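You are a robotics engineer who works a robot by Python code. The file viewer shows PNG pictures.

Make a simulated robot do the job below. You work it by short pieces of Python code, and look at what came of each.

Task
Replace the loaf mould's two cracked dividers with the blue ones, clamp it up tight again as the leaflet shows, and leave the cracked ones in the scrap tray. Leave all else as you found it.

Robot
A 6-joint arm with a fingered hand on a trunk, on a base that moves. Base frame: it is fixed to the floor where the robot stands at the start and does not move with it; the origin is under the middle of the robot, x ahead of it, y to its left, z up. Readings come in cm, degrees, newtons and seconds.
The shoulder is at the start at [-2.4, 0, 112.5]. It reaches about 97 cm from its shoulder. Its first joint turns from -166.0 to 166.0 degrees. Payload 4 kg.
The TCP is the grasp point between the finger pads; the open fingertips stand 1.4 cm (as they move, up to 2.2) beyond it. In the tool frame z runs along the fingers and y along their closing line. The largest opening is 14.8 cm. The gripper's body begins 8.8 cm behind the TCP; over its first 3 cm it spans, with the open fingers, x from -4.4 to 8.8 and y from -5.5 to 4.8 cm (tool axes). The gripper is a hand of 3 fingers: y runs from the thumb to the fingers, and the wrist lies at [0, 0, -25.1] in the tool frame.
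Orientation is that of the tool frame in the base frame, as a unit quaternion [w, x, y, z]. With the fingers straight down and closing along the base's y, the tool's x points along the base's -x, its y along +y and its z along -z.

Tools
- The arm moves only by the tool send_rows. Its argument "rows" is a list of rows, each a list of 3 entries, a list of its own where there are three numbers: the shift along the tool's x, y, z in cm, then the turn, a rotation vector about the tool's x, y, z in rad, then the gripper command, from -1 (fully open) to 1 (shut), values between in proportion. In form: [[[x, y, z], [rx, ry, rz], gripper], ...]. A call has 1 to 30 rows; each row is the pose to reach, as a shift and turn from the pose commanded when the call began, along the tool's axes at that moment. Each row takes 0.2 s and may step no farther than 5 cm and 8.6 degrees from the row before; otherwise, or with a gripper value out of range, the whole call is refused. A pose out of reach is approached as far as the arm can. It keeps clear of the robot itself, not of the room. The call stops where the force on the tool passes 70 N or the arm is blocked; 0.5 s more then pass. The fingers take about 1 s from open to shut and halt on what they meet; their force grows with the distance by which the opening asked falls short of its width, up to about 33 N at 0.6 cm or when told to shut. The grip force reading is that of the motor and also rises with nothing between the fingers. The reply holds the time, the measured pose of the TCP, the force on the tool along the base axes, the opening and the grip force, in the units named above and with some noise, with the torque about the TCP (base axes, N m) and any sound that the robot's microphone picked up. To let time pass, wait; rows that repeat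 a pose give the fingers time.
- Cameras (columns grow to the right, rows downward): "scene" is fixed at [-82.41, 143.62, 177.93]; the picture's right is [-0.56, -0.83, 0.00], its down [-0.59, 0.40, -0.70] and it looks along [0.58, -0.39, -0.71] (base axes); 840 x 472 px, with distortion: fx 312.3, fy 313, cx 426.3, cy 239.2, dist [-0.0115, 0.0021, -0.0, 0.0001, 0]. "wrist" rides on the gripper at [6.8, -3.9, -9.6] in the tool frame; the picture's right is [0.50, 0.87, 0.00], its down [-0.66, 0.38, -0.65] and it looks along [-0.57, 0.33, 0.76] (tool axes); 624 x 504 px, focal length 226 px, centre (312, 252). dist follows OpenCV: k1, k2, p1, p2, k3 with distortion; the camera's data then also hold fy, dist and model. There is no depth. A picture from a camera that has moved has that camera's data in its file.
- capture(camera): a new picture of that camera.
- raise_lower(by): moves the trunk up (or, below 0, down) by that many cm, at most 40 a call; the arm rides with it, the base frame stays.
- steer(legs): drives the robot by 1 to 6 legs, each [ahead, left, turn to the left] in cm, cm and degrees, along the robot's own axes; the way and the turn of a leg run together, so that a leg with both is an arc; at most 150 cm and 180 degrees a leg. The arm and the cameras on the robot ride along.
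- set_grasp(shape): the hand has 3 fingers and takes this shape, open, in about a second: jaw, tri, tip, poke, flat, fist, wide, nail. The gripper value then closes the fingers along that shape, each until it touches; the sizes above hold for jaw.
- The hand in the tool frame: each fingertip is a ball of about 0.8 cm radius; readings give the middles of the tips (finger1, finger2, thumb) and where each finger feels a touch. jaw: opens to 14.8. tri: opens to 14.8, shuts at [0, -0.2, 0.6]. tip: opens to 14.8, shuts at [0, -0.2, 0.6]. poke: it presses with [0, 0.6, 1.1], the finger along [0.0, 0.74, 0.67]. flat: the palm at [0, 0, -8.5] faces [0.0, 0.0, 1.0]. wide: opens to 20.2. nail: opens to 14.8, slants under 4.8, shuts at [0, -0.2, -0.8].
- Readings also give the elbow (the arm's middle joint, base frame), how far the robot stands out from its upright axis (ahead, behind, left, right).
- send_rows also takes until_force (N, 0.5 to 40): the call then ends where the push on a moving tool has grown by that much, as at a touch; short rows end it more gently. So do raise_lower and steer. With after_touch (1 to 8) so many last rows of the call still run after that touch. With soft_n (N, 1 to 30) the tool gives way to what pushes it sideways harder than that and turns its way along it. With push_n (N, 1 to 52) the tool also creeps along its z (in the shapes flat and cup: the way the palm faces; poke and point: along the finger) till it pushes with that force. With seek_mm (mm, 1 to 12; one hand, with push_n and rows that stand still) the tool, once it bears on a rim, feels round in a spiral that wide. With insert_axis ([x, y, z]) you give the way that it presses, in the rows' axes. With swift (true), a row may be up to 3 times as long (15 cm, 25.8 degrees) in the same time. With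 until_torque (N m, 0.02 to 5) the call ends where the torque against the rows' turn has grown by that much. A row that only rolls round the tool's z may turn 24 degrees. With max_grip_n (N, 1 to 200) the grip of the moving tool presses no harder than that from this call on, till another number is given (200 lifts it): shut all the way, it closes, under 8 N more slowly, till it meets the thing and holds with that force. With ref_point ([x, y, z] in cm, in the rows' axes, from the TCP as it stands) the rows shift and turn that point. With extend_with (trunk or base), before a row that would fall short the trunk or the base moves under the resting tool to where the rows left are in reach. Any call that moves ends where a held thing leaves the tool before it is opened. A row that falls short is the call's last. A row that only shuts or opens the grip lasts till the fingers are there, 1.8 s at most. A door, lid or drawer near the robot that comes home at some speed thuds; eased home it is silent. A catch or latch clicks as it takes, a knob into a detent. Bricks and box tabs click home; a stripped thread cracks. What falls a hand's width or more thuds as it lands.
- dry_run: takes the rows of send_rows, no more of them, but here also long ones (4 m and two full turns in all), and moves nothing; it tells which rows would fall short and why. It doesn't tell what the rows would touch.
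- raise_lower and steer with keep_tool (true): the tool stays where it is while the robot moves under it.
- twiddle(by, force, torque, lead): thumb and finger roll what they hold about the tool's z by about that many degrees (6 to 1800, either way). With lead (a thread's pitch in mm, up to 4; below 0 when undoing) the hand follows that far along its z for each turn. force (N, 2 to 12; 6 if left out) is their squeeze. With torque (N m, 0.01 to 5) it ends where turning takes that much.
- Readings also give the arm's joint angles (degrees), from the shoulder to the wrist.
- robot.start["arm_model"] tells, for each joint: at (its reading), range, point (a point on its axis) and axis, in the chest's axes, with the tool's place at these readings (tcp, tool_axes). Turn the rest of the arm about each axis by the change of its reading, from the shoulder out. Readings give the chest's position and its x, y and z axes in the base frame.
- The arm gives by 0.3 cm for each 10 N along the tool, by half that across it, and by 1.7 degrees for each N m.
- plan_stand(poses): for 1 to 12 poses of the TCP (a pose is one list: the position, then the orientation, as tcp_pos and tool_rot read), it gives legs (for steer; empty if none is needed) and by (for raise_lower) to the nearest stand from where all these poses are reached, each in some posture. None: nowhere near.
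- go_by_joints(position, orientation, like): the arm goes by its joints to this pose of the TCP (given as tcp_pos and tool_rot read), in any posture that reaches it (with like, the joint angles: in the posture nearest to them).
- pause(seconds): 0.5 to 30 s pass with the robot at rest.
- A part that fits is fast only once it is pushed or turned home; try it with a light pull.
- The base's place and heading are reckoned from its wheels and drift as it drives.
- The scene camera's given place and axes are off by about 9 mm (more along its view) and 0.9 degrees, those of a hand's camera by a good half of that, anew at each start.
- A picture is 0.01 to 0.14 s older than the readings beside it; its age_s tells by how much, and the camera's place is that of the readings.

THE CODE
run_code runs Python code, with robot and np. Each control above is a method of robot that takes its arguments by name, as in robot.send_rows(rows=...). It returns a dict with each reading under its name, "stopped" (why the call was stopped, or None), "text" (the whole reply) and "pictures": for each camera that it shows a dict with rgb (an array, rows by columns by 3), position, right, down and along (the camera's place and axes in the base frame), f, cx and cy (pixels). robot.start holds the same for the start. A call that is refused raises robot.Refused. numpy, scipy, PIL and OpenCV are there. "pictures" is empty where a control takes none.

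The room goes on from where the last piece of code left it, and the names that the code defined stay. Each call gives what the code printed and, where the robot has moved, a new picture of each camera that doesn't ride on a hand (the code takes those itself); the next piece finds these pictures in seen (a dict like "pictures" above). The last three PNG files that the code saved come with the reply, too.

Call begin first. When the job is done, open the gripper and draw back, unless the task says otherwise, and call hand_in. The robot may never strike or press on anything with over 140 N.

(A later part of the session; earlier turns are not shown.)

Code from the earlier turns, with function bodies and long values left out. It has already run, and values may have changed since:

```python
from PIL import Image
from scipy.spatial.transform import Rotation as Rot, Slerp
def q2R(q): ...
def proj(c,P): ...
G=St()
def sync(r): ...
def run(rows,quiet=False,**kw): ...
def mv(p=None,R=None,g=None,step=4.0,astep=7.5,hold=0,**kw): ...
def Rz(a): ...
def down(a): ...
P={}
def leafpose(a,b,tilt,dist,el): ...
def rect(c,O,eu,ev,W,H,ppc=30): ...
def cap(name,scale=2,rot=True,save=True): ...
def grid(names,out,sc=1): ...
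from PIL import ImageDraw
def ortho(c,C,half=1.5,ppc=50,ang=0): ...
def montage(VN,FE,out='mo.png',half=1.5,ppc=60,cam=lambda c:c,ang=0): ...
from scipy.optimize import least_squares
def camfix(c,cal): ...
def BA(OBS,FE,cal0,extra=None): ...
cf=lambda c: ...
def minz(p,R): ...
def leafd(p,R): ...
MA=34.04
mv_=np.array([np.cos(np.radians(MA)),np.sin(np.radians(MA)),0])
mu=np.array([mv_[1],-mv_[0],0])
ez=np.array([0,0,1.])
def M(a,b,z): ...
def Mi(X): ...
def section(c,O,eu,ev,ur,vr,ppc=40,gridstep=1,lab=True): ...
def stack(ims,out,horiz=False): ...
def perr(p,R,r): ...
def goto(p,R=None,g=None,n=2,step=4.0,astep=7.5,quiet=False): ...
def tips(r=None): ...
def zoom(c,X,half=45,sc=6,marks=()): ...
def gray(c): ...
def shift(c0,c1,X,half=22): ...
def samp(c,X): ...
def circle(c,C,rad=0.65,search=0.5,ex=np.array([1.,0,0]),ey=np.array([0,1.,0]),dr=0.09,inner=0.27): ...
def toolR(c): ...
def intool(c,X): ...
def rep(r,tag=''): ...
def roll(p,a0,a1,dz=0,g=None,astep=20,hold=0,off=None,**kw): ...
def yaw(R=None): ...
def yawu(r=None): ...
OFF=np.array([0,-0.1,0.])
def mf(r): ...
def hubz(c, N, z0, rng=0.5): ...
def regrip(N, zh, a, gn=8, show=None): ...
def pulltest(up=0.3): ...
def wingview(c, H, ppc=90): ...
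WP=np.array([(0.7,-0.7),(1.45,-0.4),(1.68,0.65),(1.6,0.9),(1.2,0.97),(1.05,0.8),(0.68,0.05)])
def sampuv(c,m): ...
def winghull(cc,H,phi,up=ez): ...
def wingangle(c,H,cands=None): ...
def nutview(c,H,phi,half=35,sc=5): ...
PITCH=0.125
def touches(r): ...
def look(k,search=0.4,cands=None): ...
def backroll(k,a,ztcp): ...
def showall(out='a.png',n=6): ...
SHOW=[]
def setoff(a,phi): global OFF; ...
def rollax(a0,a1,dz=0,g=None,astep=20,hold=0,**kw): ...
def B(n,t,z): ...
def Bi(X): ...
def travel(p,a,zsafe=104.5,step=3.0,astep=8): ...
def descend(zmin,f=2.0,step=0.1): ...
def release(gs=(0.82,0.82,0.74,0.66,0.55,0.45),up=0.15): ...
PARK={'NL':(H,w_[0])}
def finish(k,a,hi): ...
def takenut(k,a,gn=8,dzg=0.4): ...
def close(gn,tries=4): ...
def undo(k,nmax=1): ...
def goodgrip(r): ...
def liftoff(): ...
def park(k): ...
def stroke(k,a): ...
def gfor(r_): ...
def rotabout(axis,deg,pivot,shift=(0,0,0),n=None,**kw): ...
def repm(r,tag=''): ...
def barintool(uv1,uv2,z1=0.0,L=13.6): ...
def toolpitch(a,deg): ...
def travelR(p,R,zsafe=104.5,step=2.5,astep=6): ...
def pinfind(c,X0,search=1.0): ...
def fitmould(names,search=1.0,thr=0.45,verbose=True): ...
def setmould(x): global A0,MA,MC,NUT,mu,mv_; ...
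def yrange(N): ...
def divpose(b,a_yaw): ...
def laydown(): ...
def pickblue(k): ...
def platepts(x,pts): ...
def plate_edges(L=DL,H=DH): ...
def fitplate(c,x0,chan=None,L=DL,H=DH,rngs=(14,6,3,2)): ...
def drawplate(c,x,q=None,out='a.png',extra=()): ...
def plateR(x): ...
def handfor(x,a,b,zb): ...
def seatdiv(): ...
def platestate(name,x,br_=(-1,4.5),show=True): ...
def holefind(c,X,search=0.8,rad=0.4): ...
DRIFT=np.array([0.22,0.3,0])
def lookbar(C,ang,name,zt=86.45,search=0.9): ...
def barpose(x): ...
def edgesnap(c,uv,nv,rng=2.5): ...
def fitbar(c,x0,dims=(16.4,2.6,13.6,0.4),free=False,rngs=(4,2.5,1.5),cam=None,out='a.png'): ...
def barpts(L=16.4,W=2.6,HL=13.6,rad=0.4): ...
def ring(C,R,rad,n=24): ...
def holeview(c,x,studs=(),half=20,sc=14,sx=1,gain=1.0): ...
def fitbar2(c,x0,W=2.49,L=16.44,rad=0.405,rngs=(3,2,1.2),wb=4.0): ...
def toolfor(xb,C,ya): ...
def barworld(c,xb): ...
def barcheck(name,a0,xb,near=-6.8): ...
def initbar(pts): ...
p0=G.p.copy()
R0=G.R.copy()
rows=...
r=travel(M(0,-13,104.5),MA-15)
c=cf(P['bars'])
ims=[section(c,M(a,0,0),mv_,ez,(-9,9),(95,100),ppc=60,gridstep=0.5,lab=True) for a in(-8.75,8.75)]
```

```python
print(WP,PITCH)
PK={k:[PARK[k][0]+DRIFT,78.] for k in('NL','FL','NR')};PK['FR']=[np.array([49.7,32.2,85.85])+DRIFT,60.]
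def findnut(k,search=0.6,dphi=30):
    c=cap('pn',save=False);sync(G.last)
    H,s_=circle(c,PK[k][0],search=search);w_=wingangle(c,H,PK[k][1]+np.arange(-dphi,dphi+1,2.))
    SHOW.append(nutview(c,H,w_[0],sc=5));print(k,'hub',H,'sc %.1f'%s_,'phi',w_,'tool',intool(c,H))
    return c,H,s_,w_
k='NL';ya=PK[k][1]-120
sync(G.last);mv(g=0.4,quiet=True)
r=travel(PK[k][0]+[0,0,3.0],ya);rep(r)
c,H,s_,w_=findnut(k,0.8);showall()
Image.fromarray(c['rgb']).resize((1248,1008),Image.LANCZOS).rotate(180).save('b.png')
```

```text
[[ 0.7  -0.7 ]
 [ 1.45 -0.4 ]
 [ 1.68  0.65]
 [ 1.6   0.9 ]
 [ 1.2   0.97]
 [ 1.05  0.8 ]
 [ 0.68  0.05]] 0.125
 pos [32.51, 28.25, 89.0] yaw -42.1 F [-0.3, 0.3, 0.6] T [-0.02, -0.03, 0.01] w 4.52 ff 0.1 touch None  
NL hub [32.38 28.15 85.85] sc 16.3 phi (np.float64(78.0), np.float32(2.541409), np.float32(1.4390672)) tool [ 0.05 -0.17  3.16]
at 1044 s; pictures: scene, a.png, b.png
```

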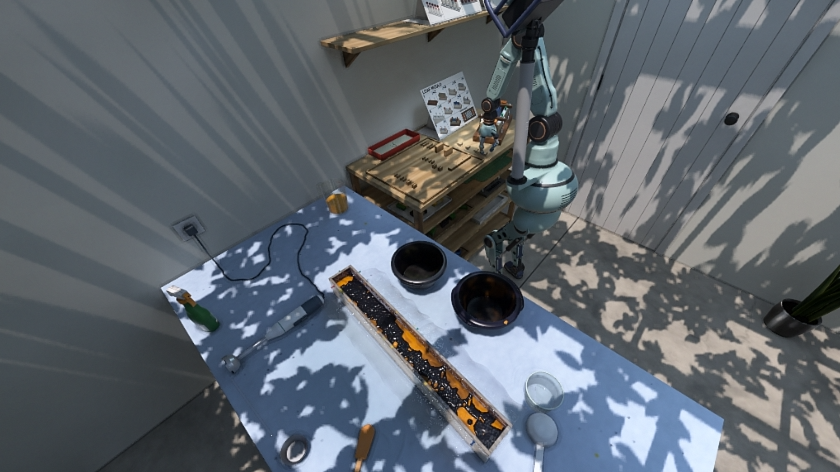

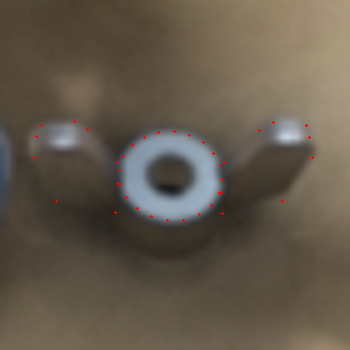

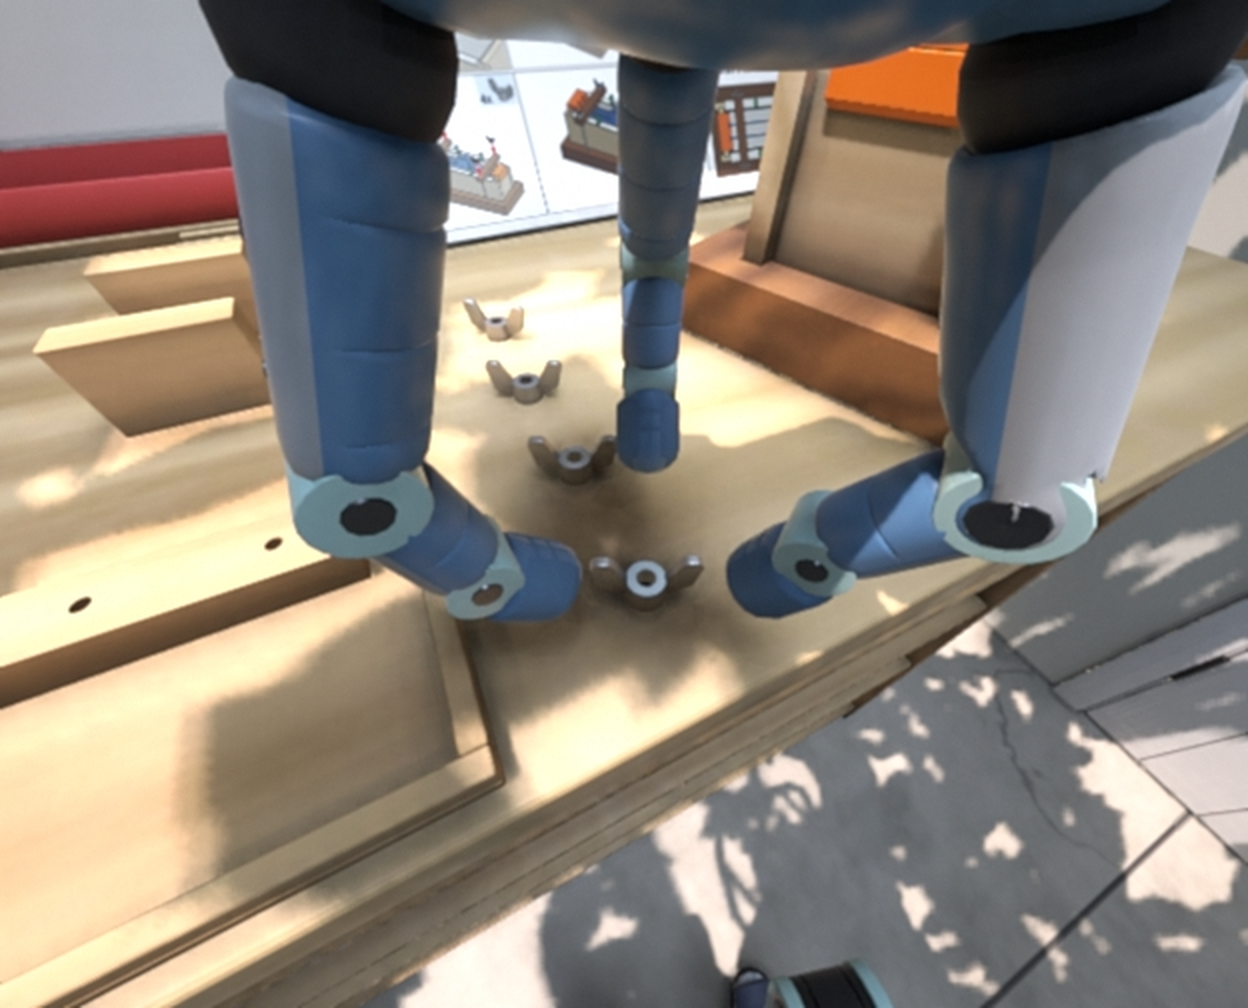

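```python
def downnut(k,z=86.47):
    ya=PK[k][1]-120;setoff(ya,PK[k][1]);R=down(ya)
    T=PK[k][0]-R@OFF;T[2]=z
    r=mv(T+[0,0,0.5],R,step=0.8,hold=1,quiet=True,until_force=3)
    r=mv(T,R,step=0.2,hold=1,quiet=True,until_force=3)
    for it in range(4):
        c,H,s_,w_=findnut(k,0.4,10);t=intool(c,H);e=t[:2]-OFF[:2];ez_=z-G.p[2]
        if (np.linalg.norm(e)<0.1 and abs(ez_)<0.1) or it==3: break
        SHOW.pop();mv(G.p+0.8*(G.R@[e[0],e[1],0]+[0,0,ez_]),R,hold=1,quiet=True,until_force=3)
    rep(G.last,'low');return t
PK[k][0]=H;PK[k][1]=w_[0]
t0=downnut(k)
r=close(8);rep(r,'grip');print(r['fingertips'])
c,H,s_,w_=findnut(k,0.4,20)
r=mv(G.p+[0,0,1.5],step=0.3,hold=2,quiet=True);rep(r,'up')
c=cap('nup');sync(G.last);SHOW.append(zoom(c,G.p+G.R@[0,0,0.6],half=35,sc=5));showall()
```

```text
t 1047.0 pos [32.1, 28.14, 86.47] F [-0.1, 0.0, 1.4] T [0.0, 0.0, 0.0] w 4.52 ff 0.0 stop stopped in row 4: the force on the tool changed by as much as was asked; the commanded pose now lies on the row's line, as far along as the tool got
   | touch: [[2.59, 1.5, 1.48], -, -]
NL hub [32.31 28.09 85.85] sc 13.3 phi (np.float64(78.0), np.float32(2.4816198), 0) tool [-0.19  0.11  0.62]
NL hub [32.34 28.18 85.85] sc 12.9 phi (np.float64(80.0), np.float32(2.4452665), 0) tool [-0.01  0.22  0.62]
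NL hub [32.36 28.08 85.85] sc 14.2 phi (np.float64(78.0), np.float32(2.5172725), 0) tool [-0.    0.02  0.7 ]
low pos [32.34, 28.07, 86.55] yaw -42.1 F [-0.09, 0.09, -0.09] T [0.01, 0.0, -0.01] w 4.54 ff 0.1 touch None  
grip pos [32.34, 28.07, 86.56] yaw -42.1 F [-0.04, -0.08, 0.31] T [-0.03, 0.02, 0.03] w 0.92 ff 8.0 touch [[0.39, 0.33, 0.6], [-0.73, 0.5, 0.66], [-0.07, -0.49, 0.6]]  
[[0.97, 0.36, 0.49], [-1.34, 0.64, 0.6], [0.01, -0.97, 0.47]]
NL hub [32.4  28.44 85.85] sc 3.8 phi (np.float64(66.0), np.float32(1.9461662), np.float32(1.0637264)) tool [0.2  0.34 0.73]
up pos [32.3, 28.04, 87.99] yaw -42.1 F [0.02, 0.23, -0.3] T [0.02, 0.02, 0.01] w 0.67 ff 8.0 touch [[0.2, 0.5, 1.14], [-0.75, 0.36, 1.3], [-0.21, -0.3, 0.74]]
at 1055 s; pictures: scene, nup.png, a.png
```

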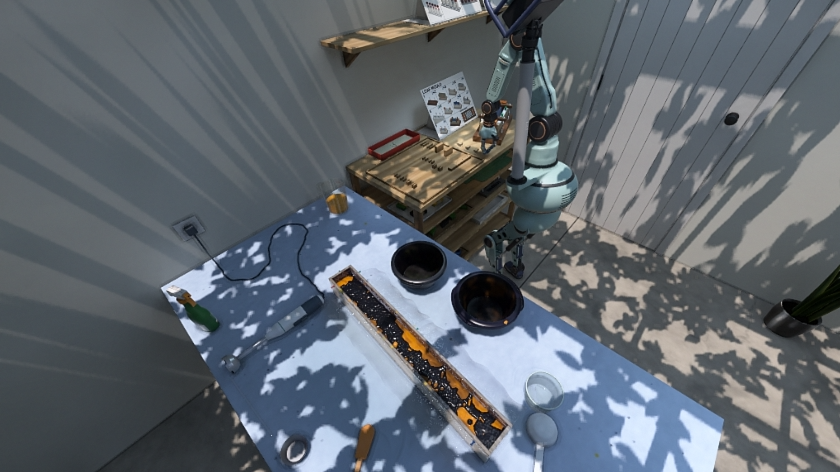

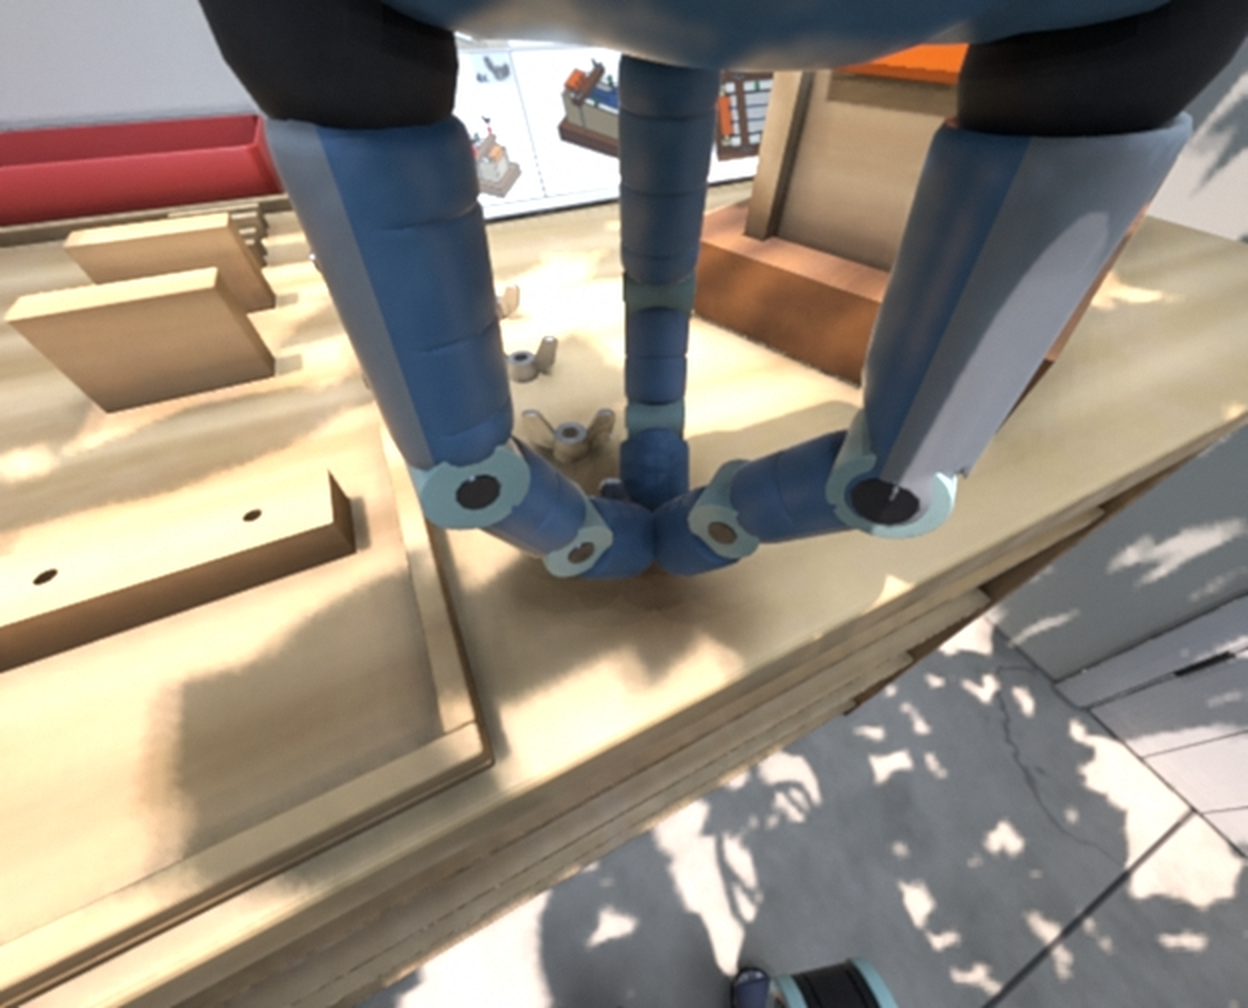

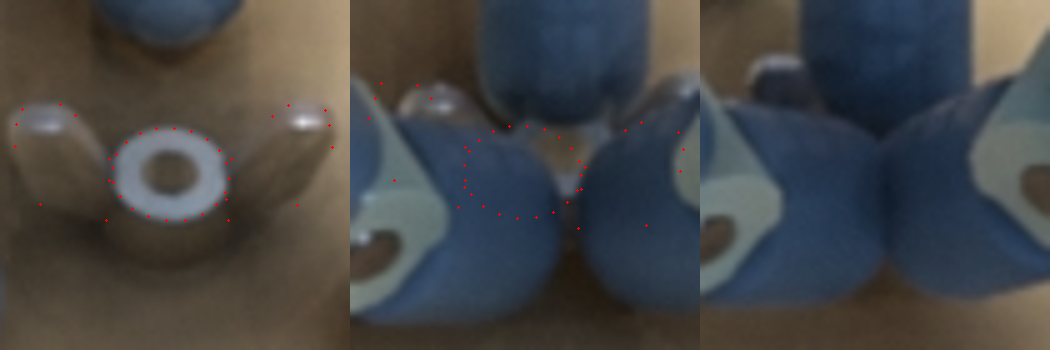

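```python
print(G.last['fingertips'],G.last.get('touch'))
r=mv([G.p[0],G.p[1],86.95],step=0.07,until_force=1.5,hold=1,quiet=True);rep(r,'down');print(r['fingertips'])
c=cap('nup',save=False);sync(G.last);SHOW.append(zoom(c,G.p+G.R@[0,0,0.6],half=35,sc=5));showall()
```

```text
[[0.57, 0.32, 0.53], [-1.15, 0.53, 0.49], [0.05, -0.71, 0.44]] [[0.17, 0.49, 1.13], [-0.8, 0.39, 1.35], [-0.19, -0.28, 0.68]]
down pos [32.35, 28.21, 87.12] yaw -42.1 F [-0.3, 0.1, -0.8] T [0.0, -0.01, 0.01] w 0.67 ff 8.3 touch [[0.13, 0.43, 1.1], [-0.84, 0.42, 1.28], [-0.16, -0.38, 0.68]]  
[[0.57, 0.32, 0.53], [-1.15, 0.53, 0.49], [0.05, -0.71, 0.44]]
at 1059 s; pictures: scene, a.png
```

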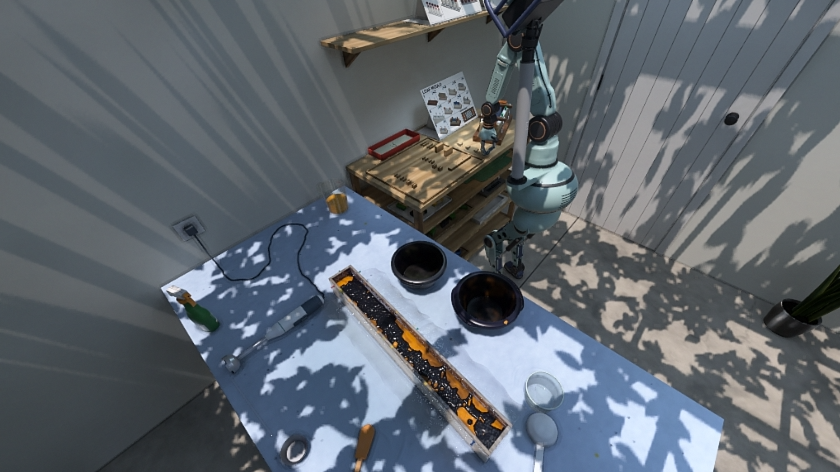

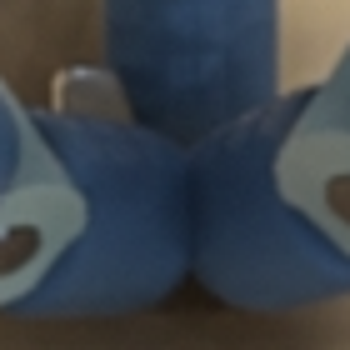

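```python
r=mv([G.p[0],G.p[1],86.5],step=0.05,until_force=2,quiet=True);rep(r,'down');print(r['fingertips'])
c=cap('nup',save=False);sync(G.last);rep(G.last);SHOW.append(zoom(c,G.p+G.R@[0,0,0.6],half=35,sc=5))
r=release(gs=(0.92,0.88,0.84,0.8,0.76,0.72,0.66,0.6,0.5,0.4,0.4),up=0.0);rep(r,'open')
c,H,s_,w_=findnut(k,0.8,50);showall()
```

```text
t 1059.7 pos [32.32, 28.24, 87.09] F [-0.6, 0.4, -0.3] T [-0.01, -0.02, 0.01] w 0.67 ff 8.4 stop stopped in row 2: the force on the tool changed by as much as was asked; the commanded pose now lies on the row's line, as far along as the tool got
   | touch: [[0.18, 0.42, 1.12], [-0.86, 0.42, 1.28], [-0.24, -0.25, 0.74]]
down pos [32.32, 28.24, 87.09] yaw -42.1 F [-0.6, 0.4, -0.3] T [-0.01, -0.02, 0.01] w 0.67 ff 8.4 touch [[0.18, 0.42, 1.12], [-0.86, 0.42, 1.28], [-0.24, -0.25, 0.74]] stopped in row 2: the force on the tool changed by as much as was asked; the commanded pose now lies on the row's line, as far along as the tool got 
[[0.57, 0.32, 0.53], [-1.15, 0.53, 0.49], [0.05, -0.71, 0.44]]
 pos [32.32, 28.24, 87.09] yaw -42.1 F [-0.24, -0.17, 0.3] T [0.01, 0.01, -0.04] w 0.67 ff 8.1 touch [[0.21, 0.45, 1.1], [-0.87, 0.43, 1.23], [-0.21, -0.25, 0.69]]  
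open pos [32.32, 28.25, 87.08] yaw -42.1 F [0.17, -0.07, 0.15] T [-0.02, -0.03, 0.01] w 4.35 ff 0.1 touch None  
NL hub [32.86 27.93 85.85] sc 5.7 phi (np.float64(42.0), np.float32(2.3585262), np.float32(2.221199)) tool [-0.61  0.13  1.23]
at 1064 s; pictures: scene, a.png
```

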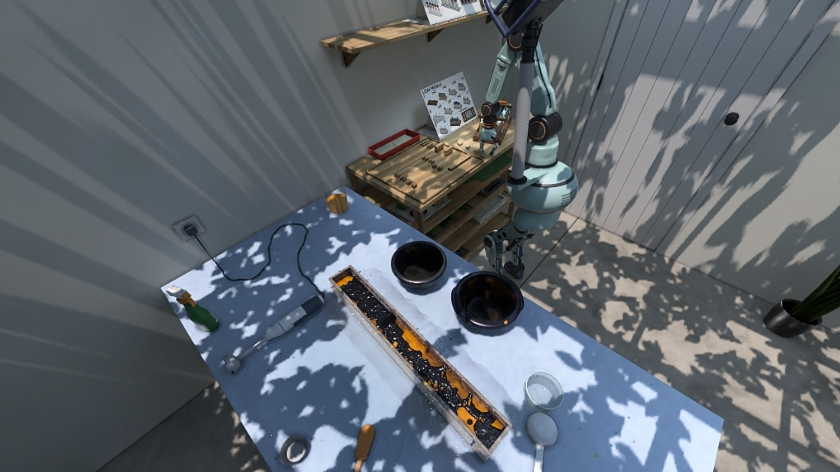

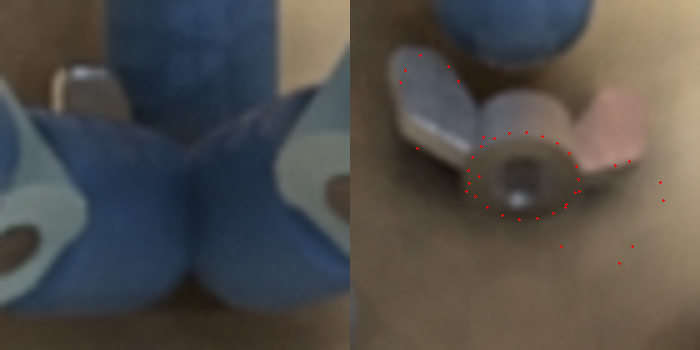

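```python
P['t0']=P['pn']
r=mv(G.p+[0,0,2.2],step=0.6,quiet=True)
c=cap('t1',save=False);sync(G.last)
N0=np.array([32.9,27.9,85.65])
T=N0-G.R@np.array([6.2,-2.7,0]);T[2]=89.0;print(Mi(T))
r=mv(T,step=1.5,hold=1,quiet=True,until_force=5);rep(r)
c=cap('t2');sync(G.last)
stack([zoom(P[n],N0,half=45,sc=6,marks=[N0]) for n in('t0','t1','t2')],'a.png',True)
```

```text
[-26.47   1.78  89.  ]
 pos [39.18, 25.68, 89.07] yaw -42.1 F [0.4, -0.8, 0.0] T [-0.02, 0.01, -0.03] w 4.35 ff 0.1 touch None
at 1070 s; pictures: scene, t2.png, a.png
```

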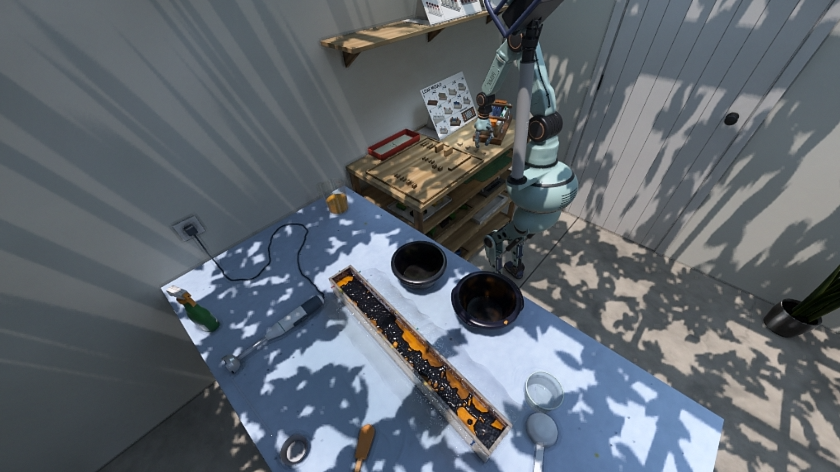

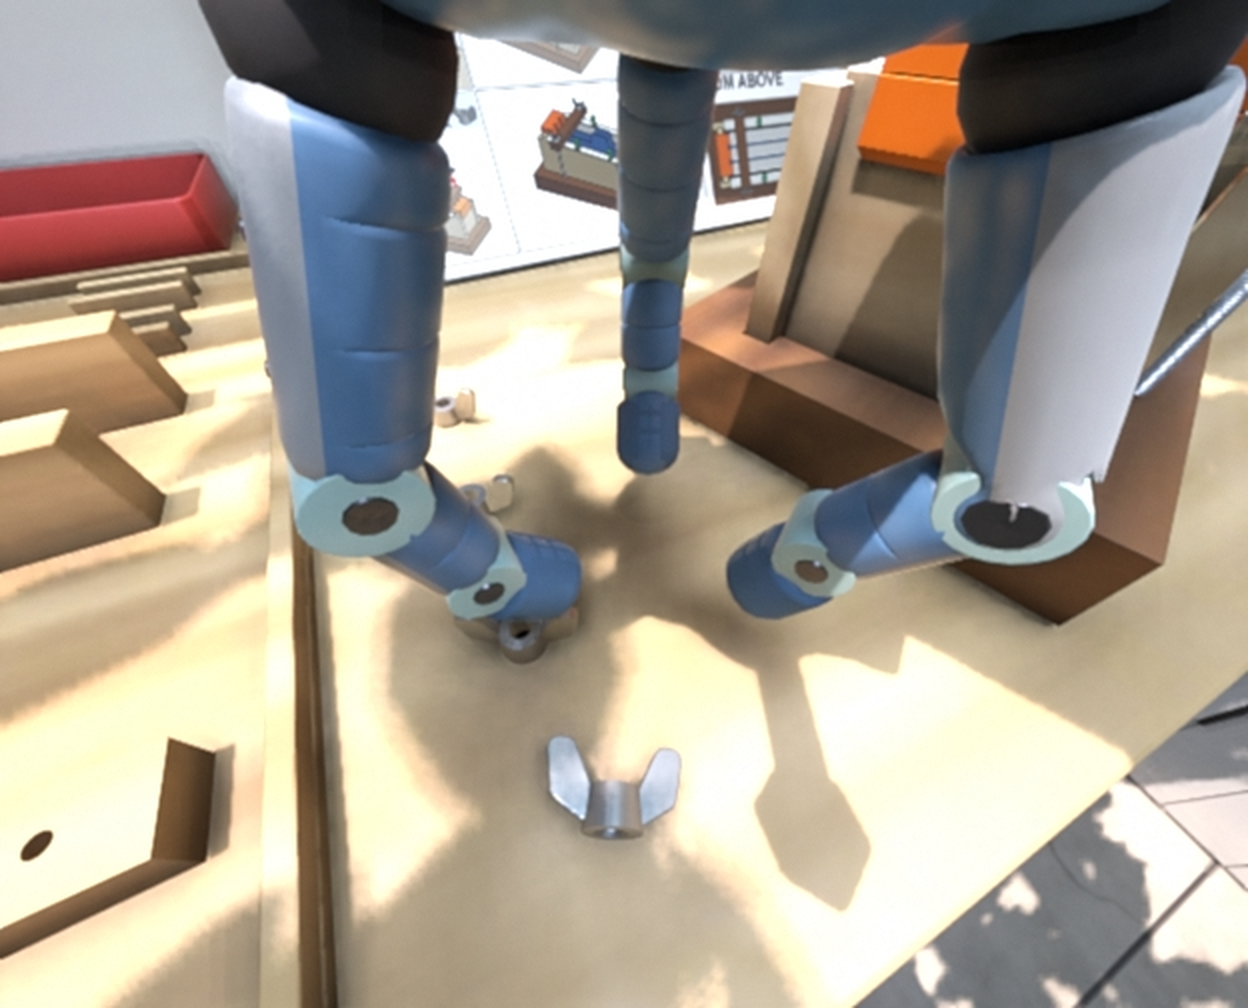

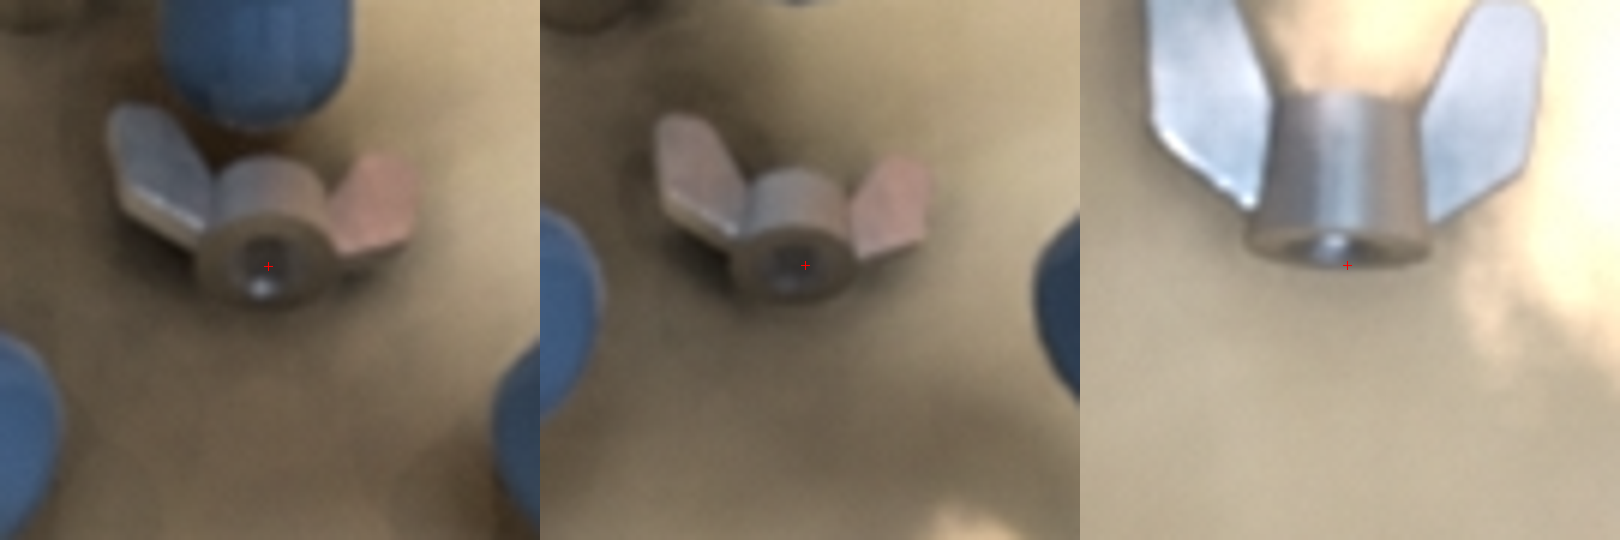

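```python
ax=Rz(-12)[:,0];aw=Rz(78)[:,0]
O=np.array([33.0,27.9,85.72])
ims=[section(cf(P['t2']),O,-aw,ax,(-2.5,2.5),(-1,3),ppc=120,gridstep=0.5),section(cf(P['t0']),O-[0,0,O[2]],-aw,ez,(-2.5,2.5),(84,88),ppc=120,gridstep=0.5)]
stack(ims,'a.png',True);print(cf(P['t2'])['position'],cf(P['t0'])['position'])
```

```text
[32.08 28.01 98.27] [24.97 30.59 96.22]
at 1070 s; pictures: a.png
```

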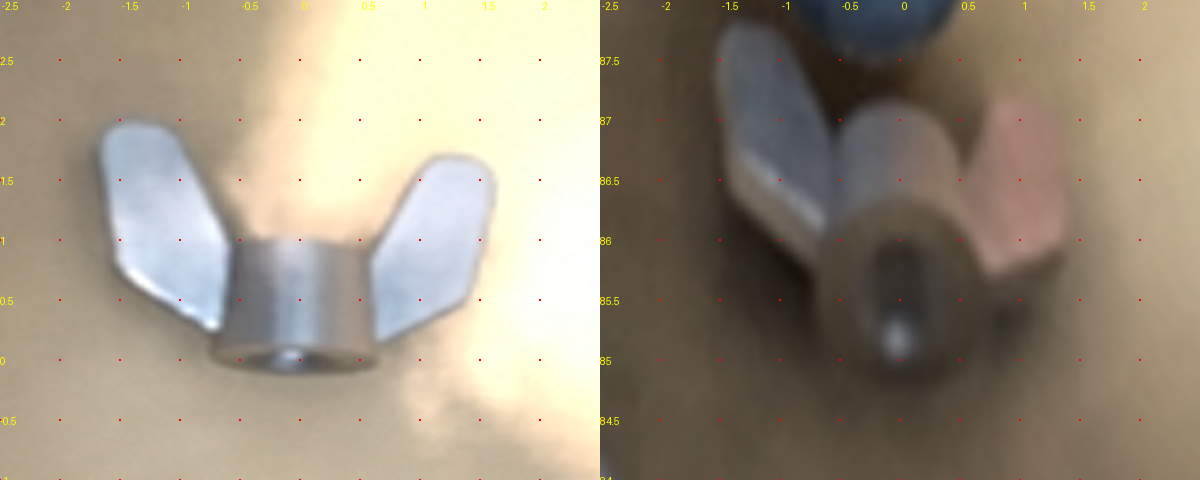

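```python
ax=Rz(-16.5)[:,0];aw=Rz(73.5)[:,0]
NB=np.array([33.03,27.95,85.7]);PIV=NB-0.07*ax;PIV[2]=85
ya=-138;R=down(ya);th=np.array(G.last['fingertips'][2]);print(th)
ball=PIV+0.33*ax+[0,0,2.2+0.6]
T=ball-R@th;print(T,[ (T+R@np.array(t)) for t in G.last['fingertips']])
r=travel(T+[0,0,0.8],ya,zsafe=90)
r=goto(T,R,step=0.5);c=cap('t3');sync(G.last)
def tipw(i=2,r=None):
    r=r or G.last;return np.array(r['tcp_pos'])+q2R(r['tool_rot'])@np.array(r['fingertips'][i])
def tiprel(r=None):
    d=tipw(2,r)-PIV;return np.array([-d@ax,d@aw,d[2]])
print(tiprel())
def lyingpts(tau=96,roll=14,d=np.zeros(3)):
    # nut model, tipped by tau about PIV (top falls toward +ax)
    Q=Rot.from_rotvec(aw*np.radians(tau)).as_matrix();C=-0.7*ax;th=np.linspace(0,2*np.pi,20,endpoint=False);E=np.cos(th)[:,None]*ax+np.sin(th)[:,None]*aw
    w=Rz(73.5+roll)[:,0]
    X=np.concatenate([C+0.7*E,C+0.6*E+0.9*ez]+[C+s*WP[:,:1]*w*0.97+(WP[:,1:]+0.87)*ez for s in(1,-1)])
    return PIV+d+X@Q.T
def dotview(c,X,cen,half=45,sc=7):
    cc=cf(c);u,v=np.round(proj(cc,cen)).astype(int)
    im=Image.fromarray(c['rgb']).crop((u-half,v-half,u+half,v+half)).resize((2*half*sc,)*2,Image.BICUBIC);d=ImageDraw.Draw(im)
    for q in (proj(cc,X)-[u-half,v-half]+.5)*sc: d.ellipse([q[0]-1,q[1]-1,q[0]+1,q[1]+1],fill='red')
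    return im.rotate(180)
stack([dotview(P[n],lyingpts(),NB+0.5*ax,half=38) for n in('t0','t2','t3')],'a.png',True)
```

```text
[-0.02 -3.03  0.66]
[35.32 25.64 88.46] [array([38.24, 26.24, 87.87]), array([34.46, 22.79, 87.84]), array([33.28, 27.88, 87.8 ])]
goto err [ 0.21 -0.02  0.  ] [-0.4   0.09  0.42] F [1.4, 0.0, -0.6] None
[-0.14 -0.01  2.8 ]
at 1075 s; pictures: scene, t3.png, a.png
```

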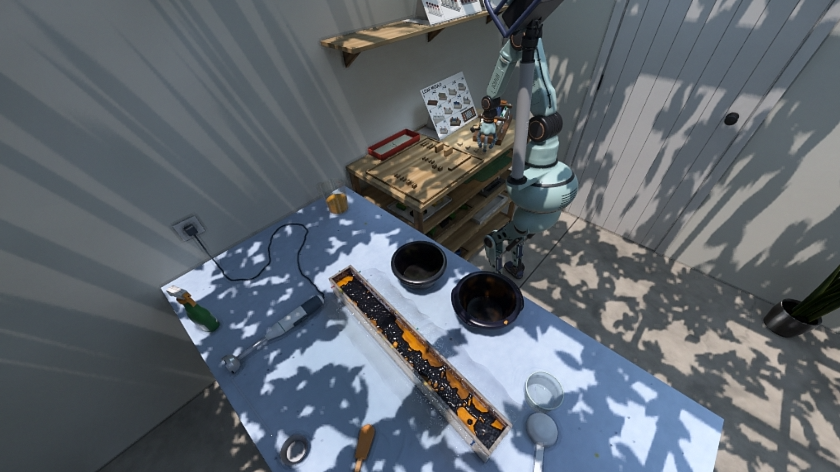

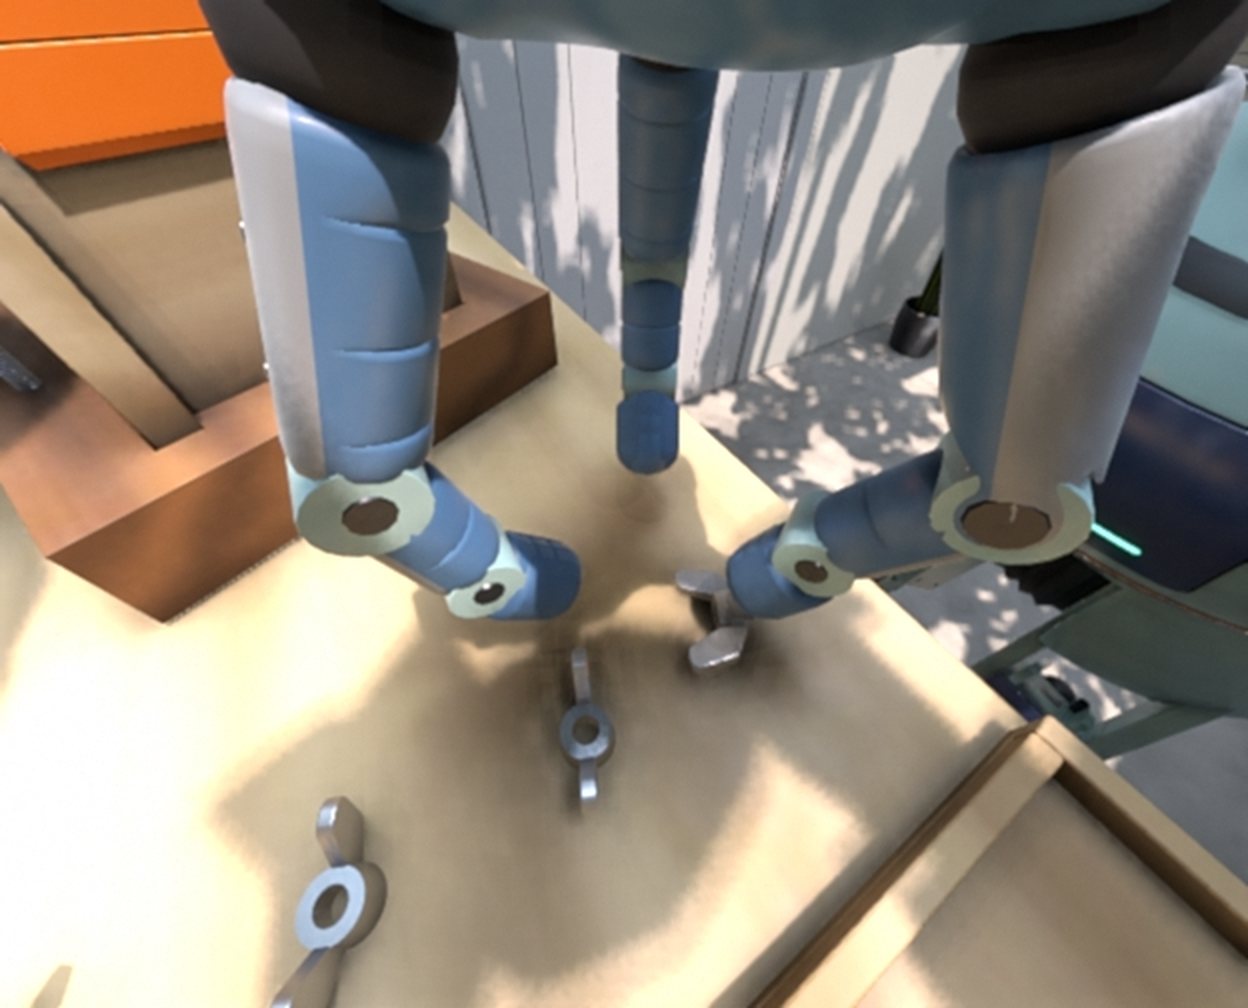

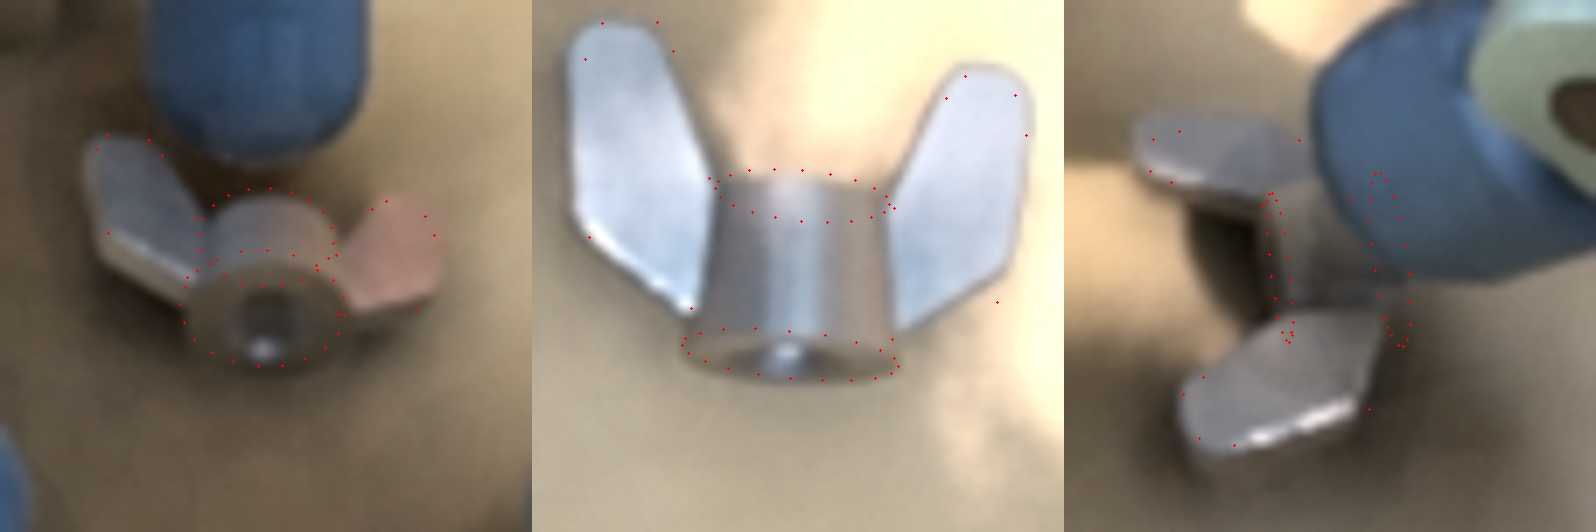

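```python
def tipto(x,y,z,**kw):
    d=np.array([x,y,z])-tiprel();return mv(G.p+(-d[0]*ax+d[1]*aw+d[2]*ez),R,quiet=True,**kw)
r=tipto(-0.38,0,2.45,step=0.2,hold=2);sync(r);print(tiprel(),r.get('touch'),mf(r))
for i in range(5):
    z=tiprel()[2];r=tipto(-0.38,0,z-0.1,step=0.1,hold=2);sync(r);print(tiprel(),r.get('touch'),mf(r))
    if r.get('touch'): break
c=cap('t4',save=False);sync(G.last);dotview(c,lyingpts(),NB+0.2*ax,half=45).save('a.png')
```

```text
[-0.4  -0.11  2.34] None [ 0.09  0.1  -0.33]
[-0.33  0.    2.53] None [ 0.03 -0.16  0.19]
[-0.45  0.1   2.43] None [-0.11  0.01  0.11]
[-0.41  0.08  2.17] None [-0.09 -0.05 -0.19]
[-0.25  0.02  2.14] [None, None, [-0.38, -3.23, 1.49]] [-0.27  0.12  1.86]
at 1080 s; pictures: scene, a.png
```

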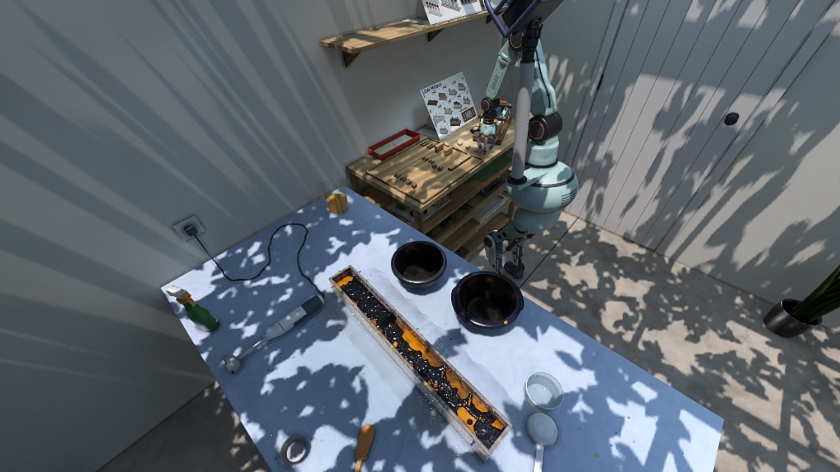

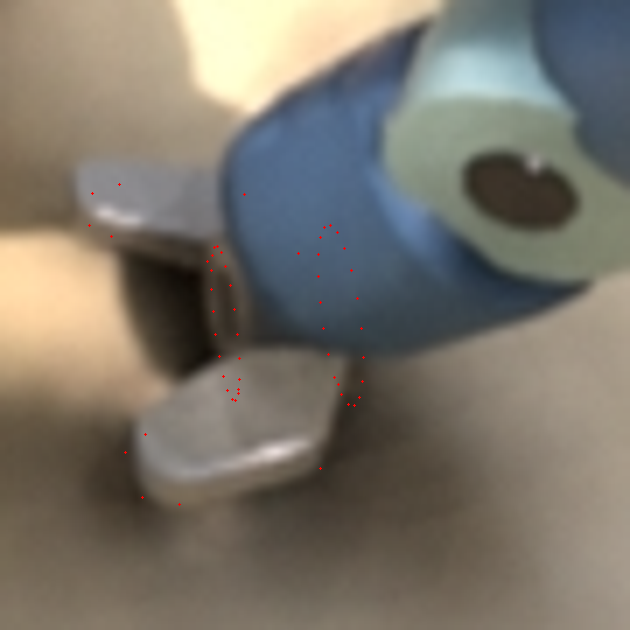

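```python
r=mv(G.p-0.7*ax-0.05*aw,R,step=0.07,quiet=True,push_n=2.5);rep(r);print(tiprel())
c=cap('t5',save=False);sync(G.last);rep(G.last);dotview(c,lyingpts(96-27),NB+0.2*ax,half=45).save('a.png')
```

```text
pos [34.54, 25.78, 87.63] yaw -137.9 F [-0.1, -0.5, 0.7] T [0.03, 0.03, 0.0] w 4.4 ff 0.0 touch [None, None, [0.17, -2.97, 1.32]]  
[ 0.46 -0.09  1.96]
 pos [34.53, 25.79, 87.65] yaw -137.9 F [-0.18, -0.02, 2.06] T [0.07, 0.04, 0.04] w 4.39 ff 0.1 touch [None, None, [0.26, -3.03, 1.28]]
at 1083 s; pictures: scene, a.png
```

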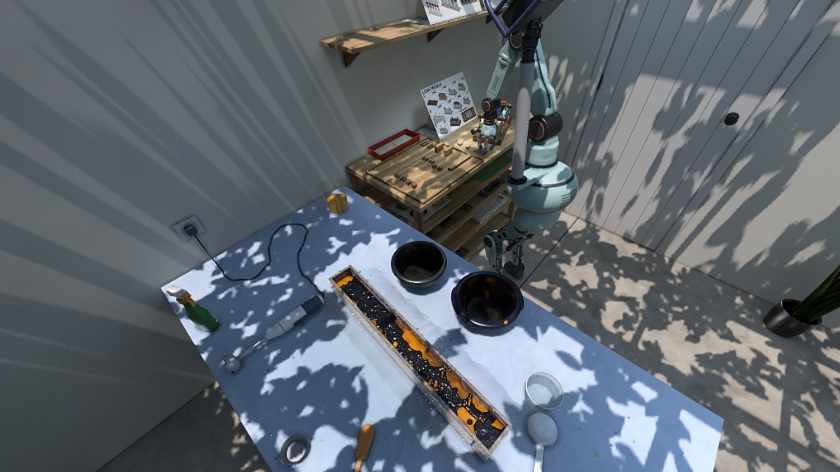

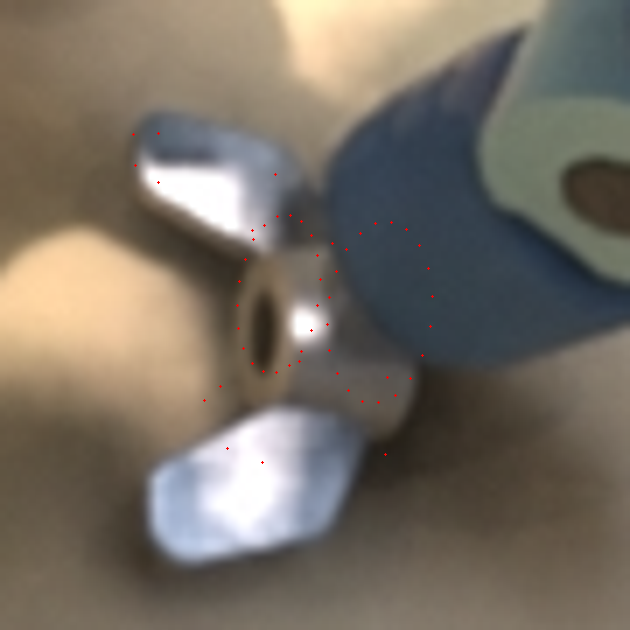

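```python
def zuv(c,cen,half,sc,x,y):
    u,v=np.round(proj(cf(c),cen)).astype(int);return np.array([u+half-x/sc-0.5,v+half-y/sc-0.5])
NP_={'top':[0,0,0.9],'Lt':[1.42,0,1.8],'Lo':[1.42,0,0.47],'Lr':[0.68,0,0.17],'Rt':[-1.42,0,1.8],'Ro':[-1.42,0,0.47],'Rr':[-0.68,0,0.17],'bot':[0,0,0]}
th_=np.linspace(0,2*np.pi,20,endpoint=False);E_=np.stack([np.cos(th_),np.sin(th_),0*th_],1)
NM=np.concatenate([0.7*E_,0.6*E_+0.9*ez,0.3*E_[::2]+0.9*ez]+[np.stack([s*WP[:,0]*0.97,0*WP[:,0],WP[:,1]+0.87],1) for s in(1,-1)])
def fitnut(c,cen,half,sc,pts,p0,R0,ground=True):
    X=np.array([NP_[k] for k in pts]);uv=np.array([zuv(c,cen,half,sc,*q) for q in pts.values()]);cc=cf(c)
    def pose(x): return p0+x[:3],Rot.from_rotvec(x[3:]).as_matrix()@R0
    def res(x):
        p,R=pose(x);e=(proj(cc,p+X@R.T)-uv).ravel();return np.concatenate([e,[30*((p+NM[:20]@R.T)[:,2].min()-85)*ground]])
    o=least_squares(res,np.zeros(6));p,R=pose(o.x);print('res',np.round(o.fun,1));return p,R
def rel3(X): 
    d=np.array(X)-PIV;return np.stack([-d@ax,d@aw,d@ez],-1)
R0=Rot.from_rotvec(aw*np.radians(75)).as_matrix()@Rz(73.5)
pn,Rn=fitnut(P['t5'],NB+0.2*ax,45,7,{'top':(265,328),'Lt':(158,520),'Lo':(325,520),'Lr':(362,440),'Rt':(145,150),'Ro':(285,170)},NB,R0)
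print('bottom centre',rel3(pn),'axis',rel3(PIV+Rn[:,2]),'wingdir',rel3(PIV+Rn[:,0]),'tau',np.degrees(np.arccos(Rn[2,2])))
W=rel3(pn+NM@Rn.T);print('pivot',W[:20][W[:20,2].argmin()],'wing min z',W[50:57,2].min(),W[57:,2].min(),'tip',tiprel(),'touch',rel3(G.p+G.R@np.array([0.22,-3.0,1.3])))
dotview(P['t5'],pn+NM@Rn.T,NB+0.2*ax).save('a.png')
```

```text
res [ 0.8 -0.6 -0.1  0.7 -1.  -1.6  0.6  1.2  0.8  0.5 -1.1  0.1 -0.1]
bottom centre [0.11 0.3  0.66] axis [-0.96 -0.    0.27] wingdir [-0.04  0.99 -0.13] tau 74.08667511164859
pivot [-0.08  0.2  -0.  ] wing min z 0.614167771969818 0.7954537097168952 tip [ 0.53 -0.11  2.06] touch [0.32 0.11 1.34]
at 1083 s; pictures: a.png
```

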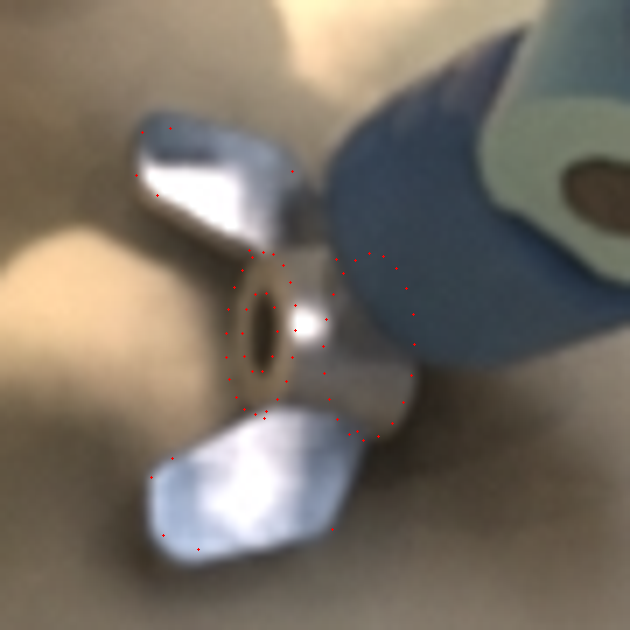

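```python
p0=G.p.copy()
rows=[(p0-f*ax+l*aw,R,G.g) for f,l in((0.05,0.12),(0.12,0.24),(0.2,0.34),(0.3,0.4),(0.4,0.44),(0.5,0.46),(0.6,0.47),(0.7,0.47))]
r=run(rows,quiet=True,push_n=2.0);rep(r);print(tiprel())
c=cap('t6',save=False);sync(G.last);rep(G.last);dotview(c,lyingpts(45,-8,0.35*aw),NB-0.2*ax+0.3*aw,half=45).save('a.png')
```

```text
pos [34.17, 26.56, 87.55] yaw -137.8 F [-0.6, -0.3, 0.9] T [0.03, 0.03, 0.03] w 4.38 ff 0.0 touch [None, None, [0.22, -2.76, 1.26]]  
[1.02 0.56 1.97]
 pos [34.16, 26.56, 87.54] yaw -137.8 F [-0.15, -0.39, 0.61] T [0.01, 0.02, 0.02] w 4.38 ff 0.0 touch [None, None, [0.15, -2.58, 1.2]]
at 1086 s; pictures: scene, a.png
```

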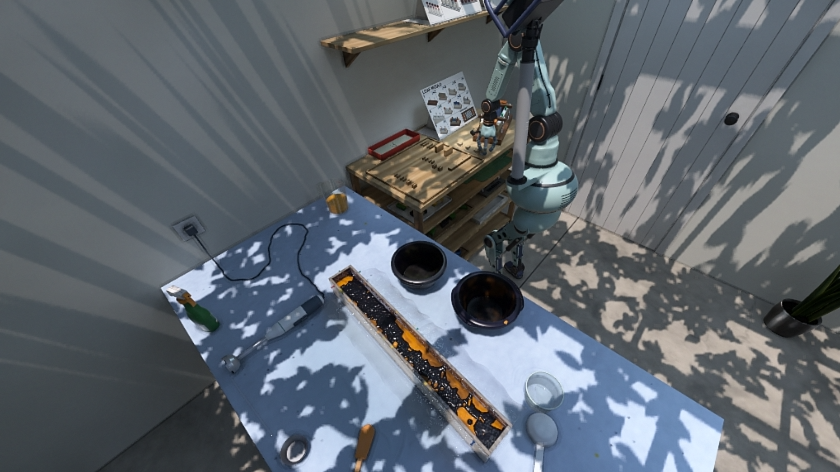

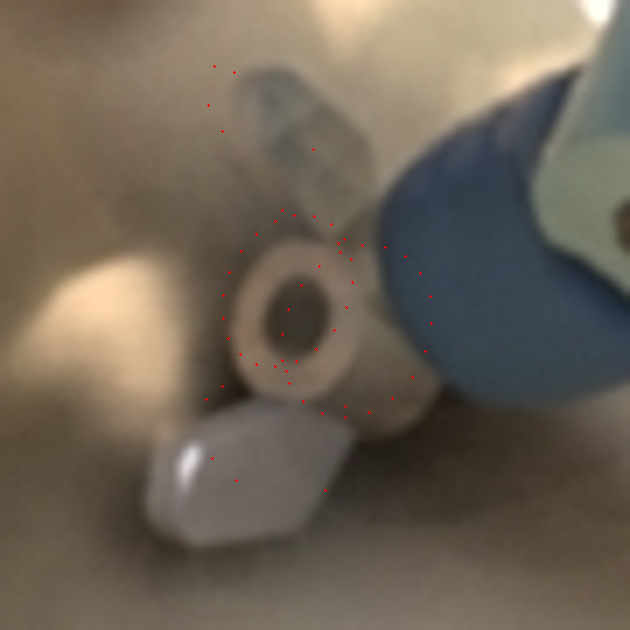

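```python
p0=G.p.copy()
rows=[(p0-f*ax+l*aw-d*ez,R,G.g) for f,l,d in((0.06,0,0.02),(0.12,0.02,0.04),(0.2,0.03,0.07),(0.28,0.04,0.1),(0.36,0.05,0.14),(0.44,0.05,0.18))]
r=run(rows,quiet=True,push_n=1.5);rep(r);print(tiprel())
c=cap('t7',save=False);sync(G.last);rep(G.last);i1=dotview(c,lyingpts(25,-15,0.5*aw),NB-0.4*ax+0.4*aw,half=45)
i1.save('a.png')
```

```text
pos [33.74, 26.65, 87.25] yaw -138.4 F [0.1, -0.1, 0.5] T [-0.02, 0.0, -0.01] w 4.4 ff 0.1 touch None  
[1.47 0.58 1.6 ]
 pos [33.75, 26.65, 87.25] yaw -138.5 F [-0.28, -0.08, 0.06] T [0.02, -0.01, 0.02] w 4.43 ff 0.1 touch None
at 1088 s; pictures: scene, a.png
```

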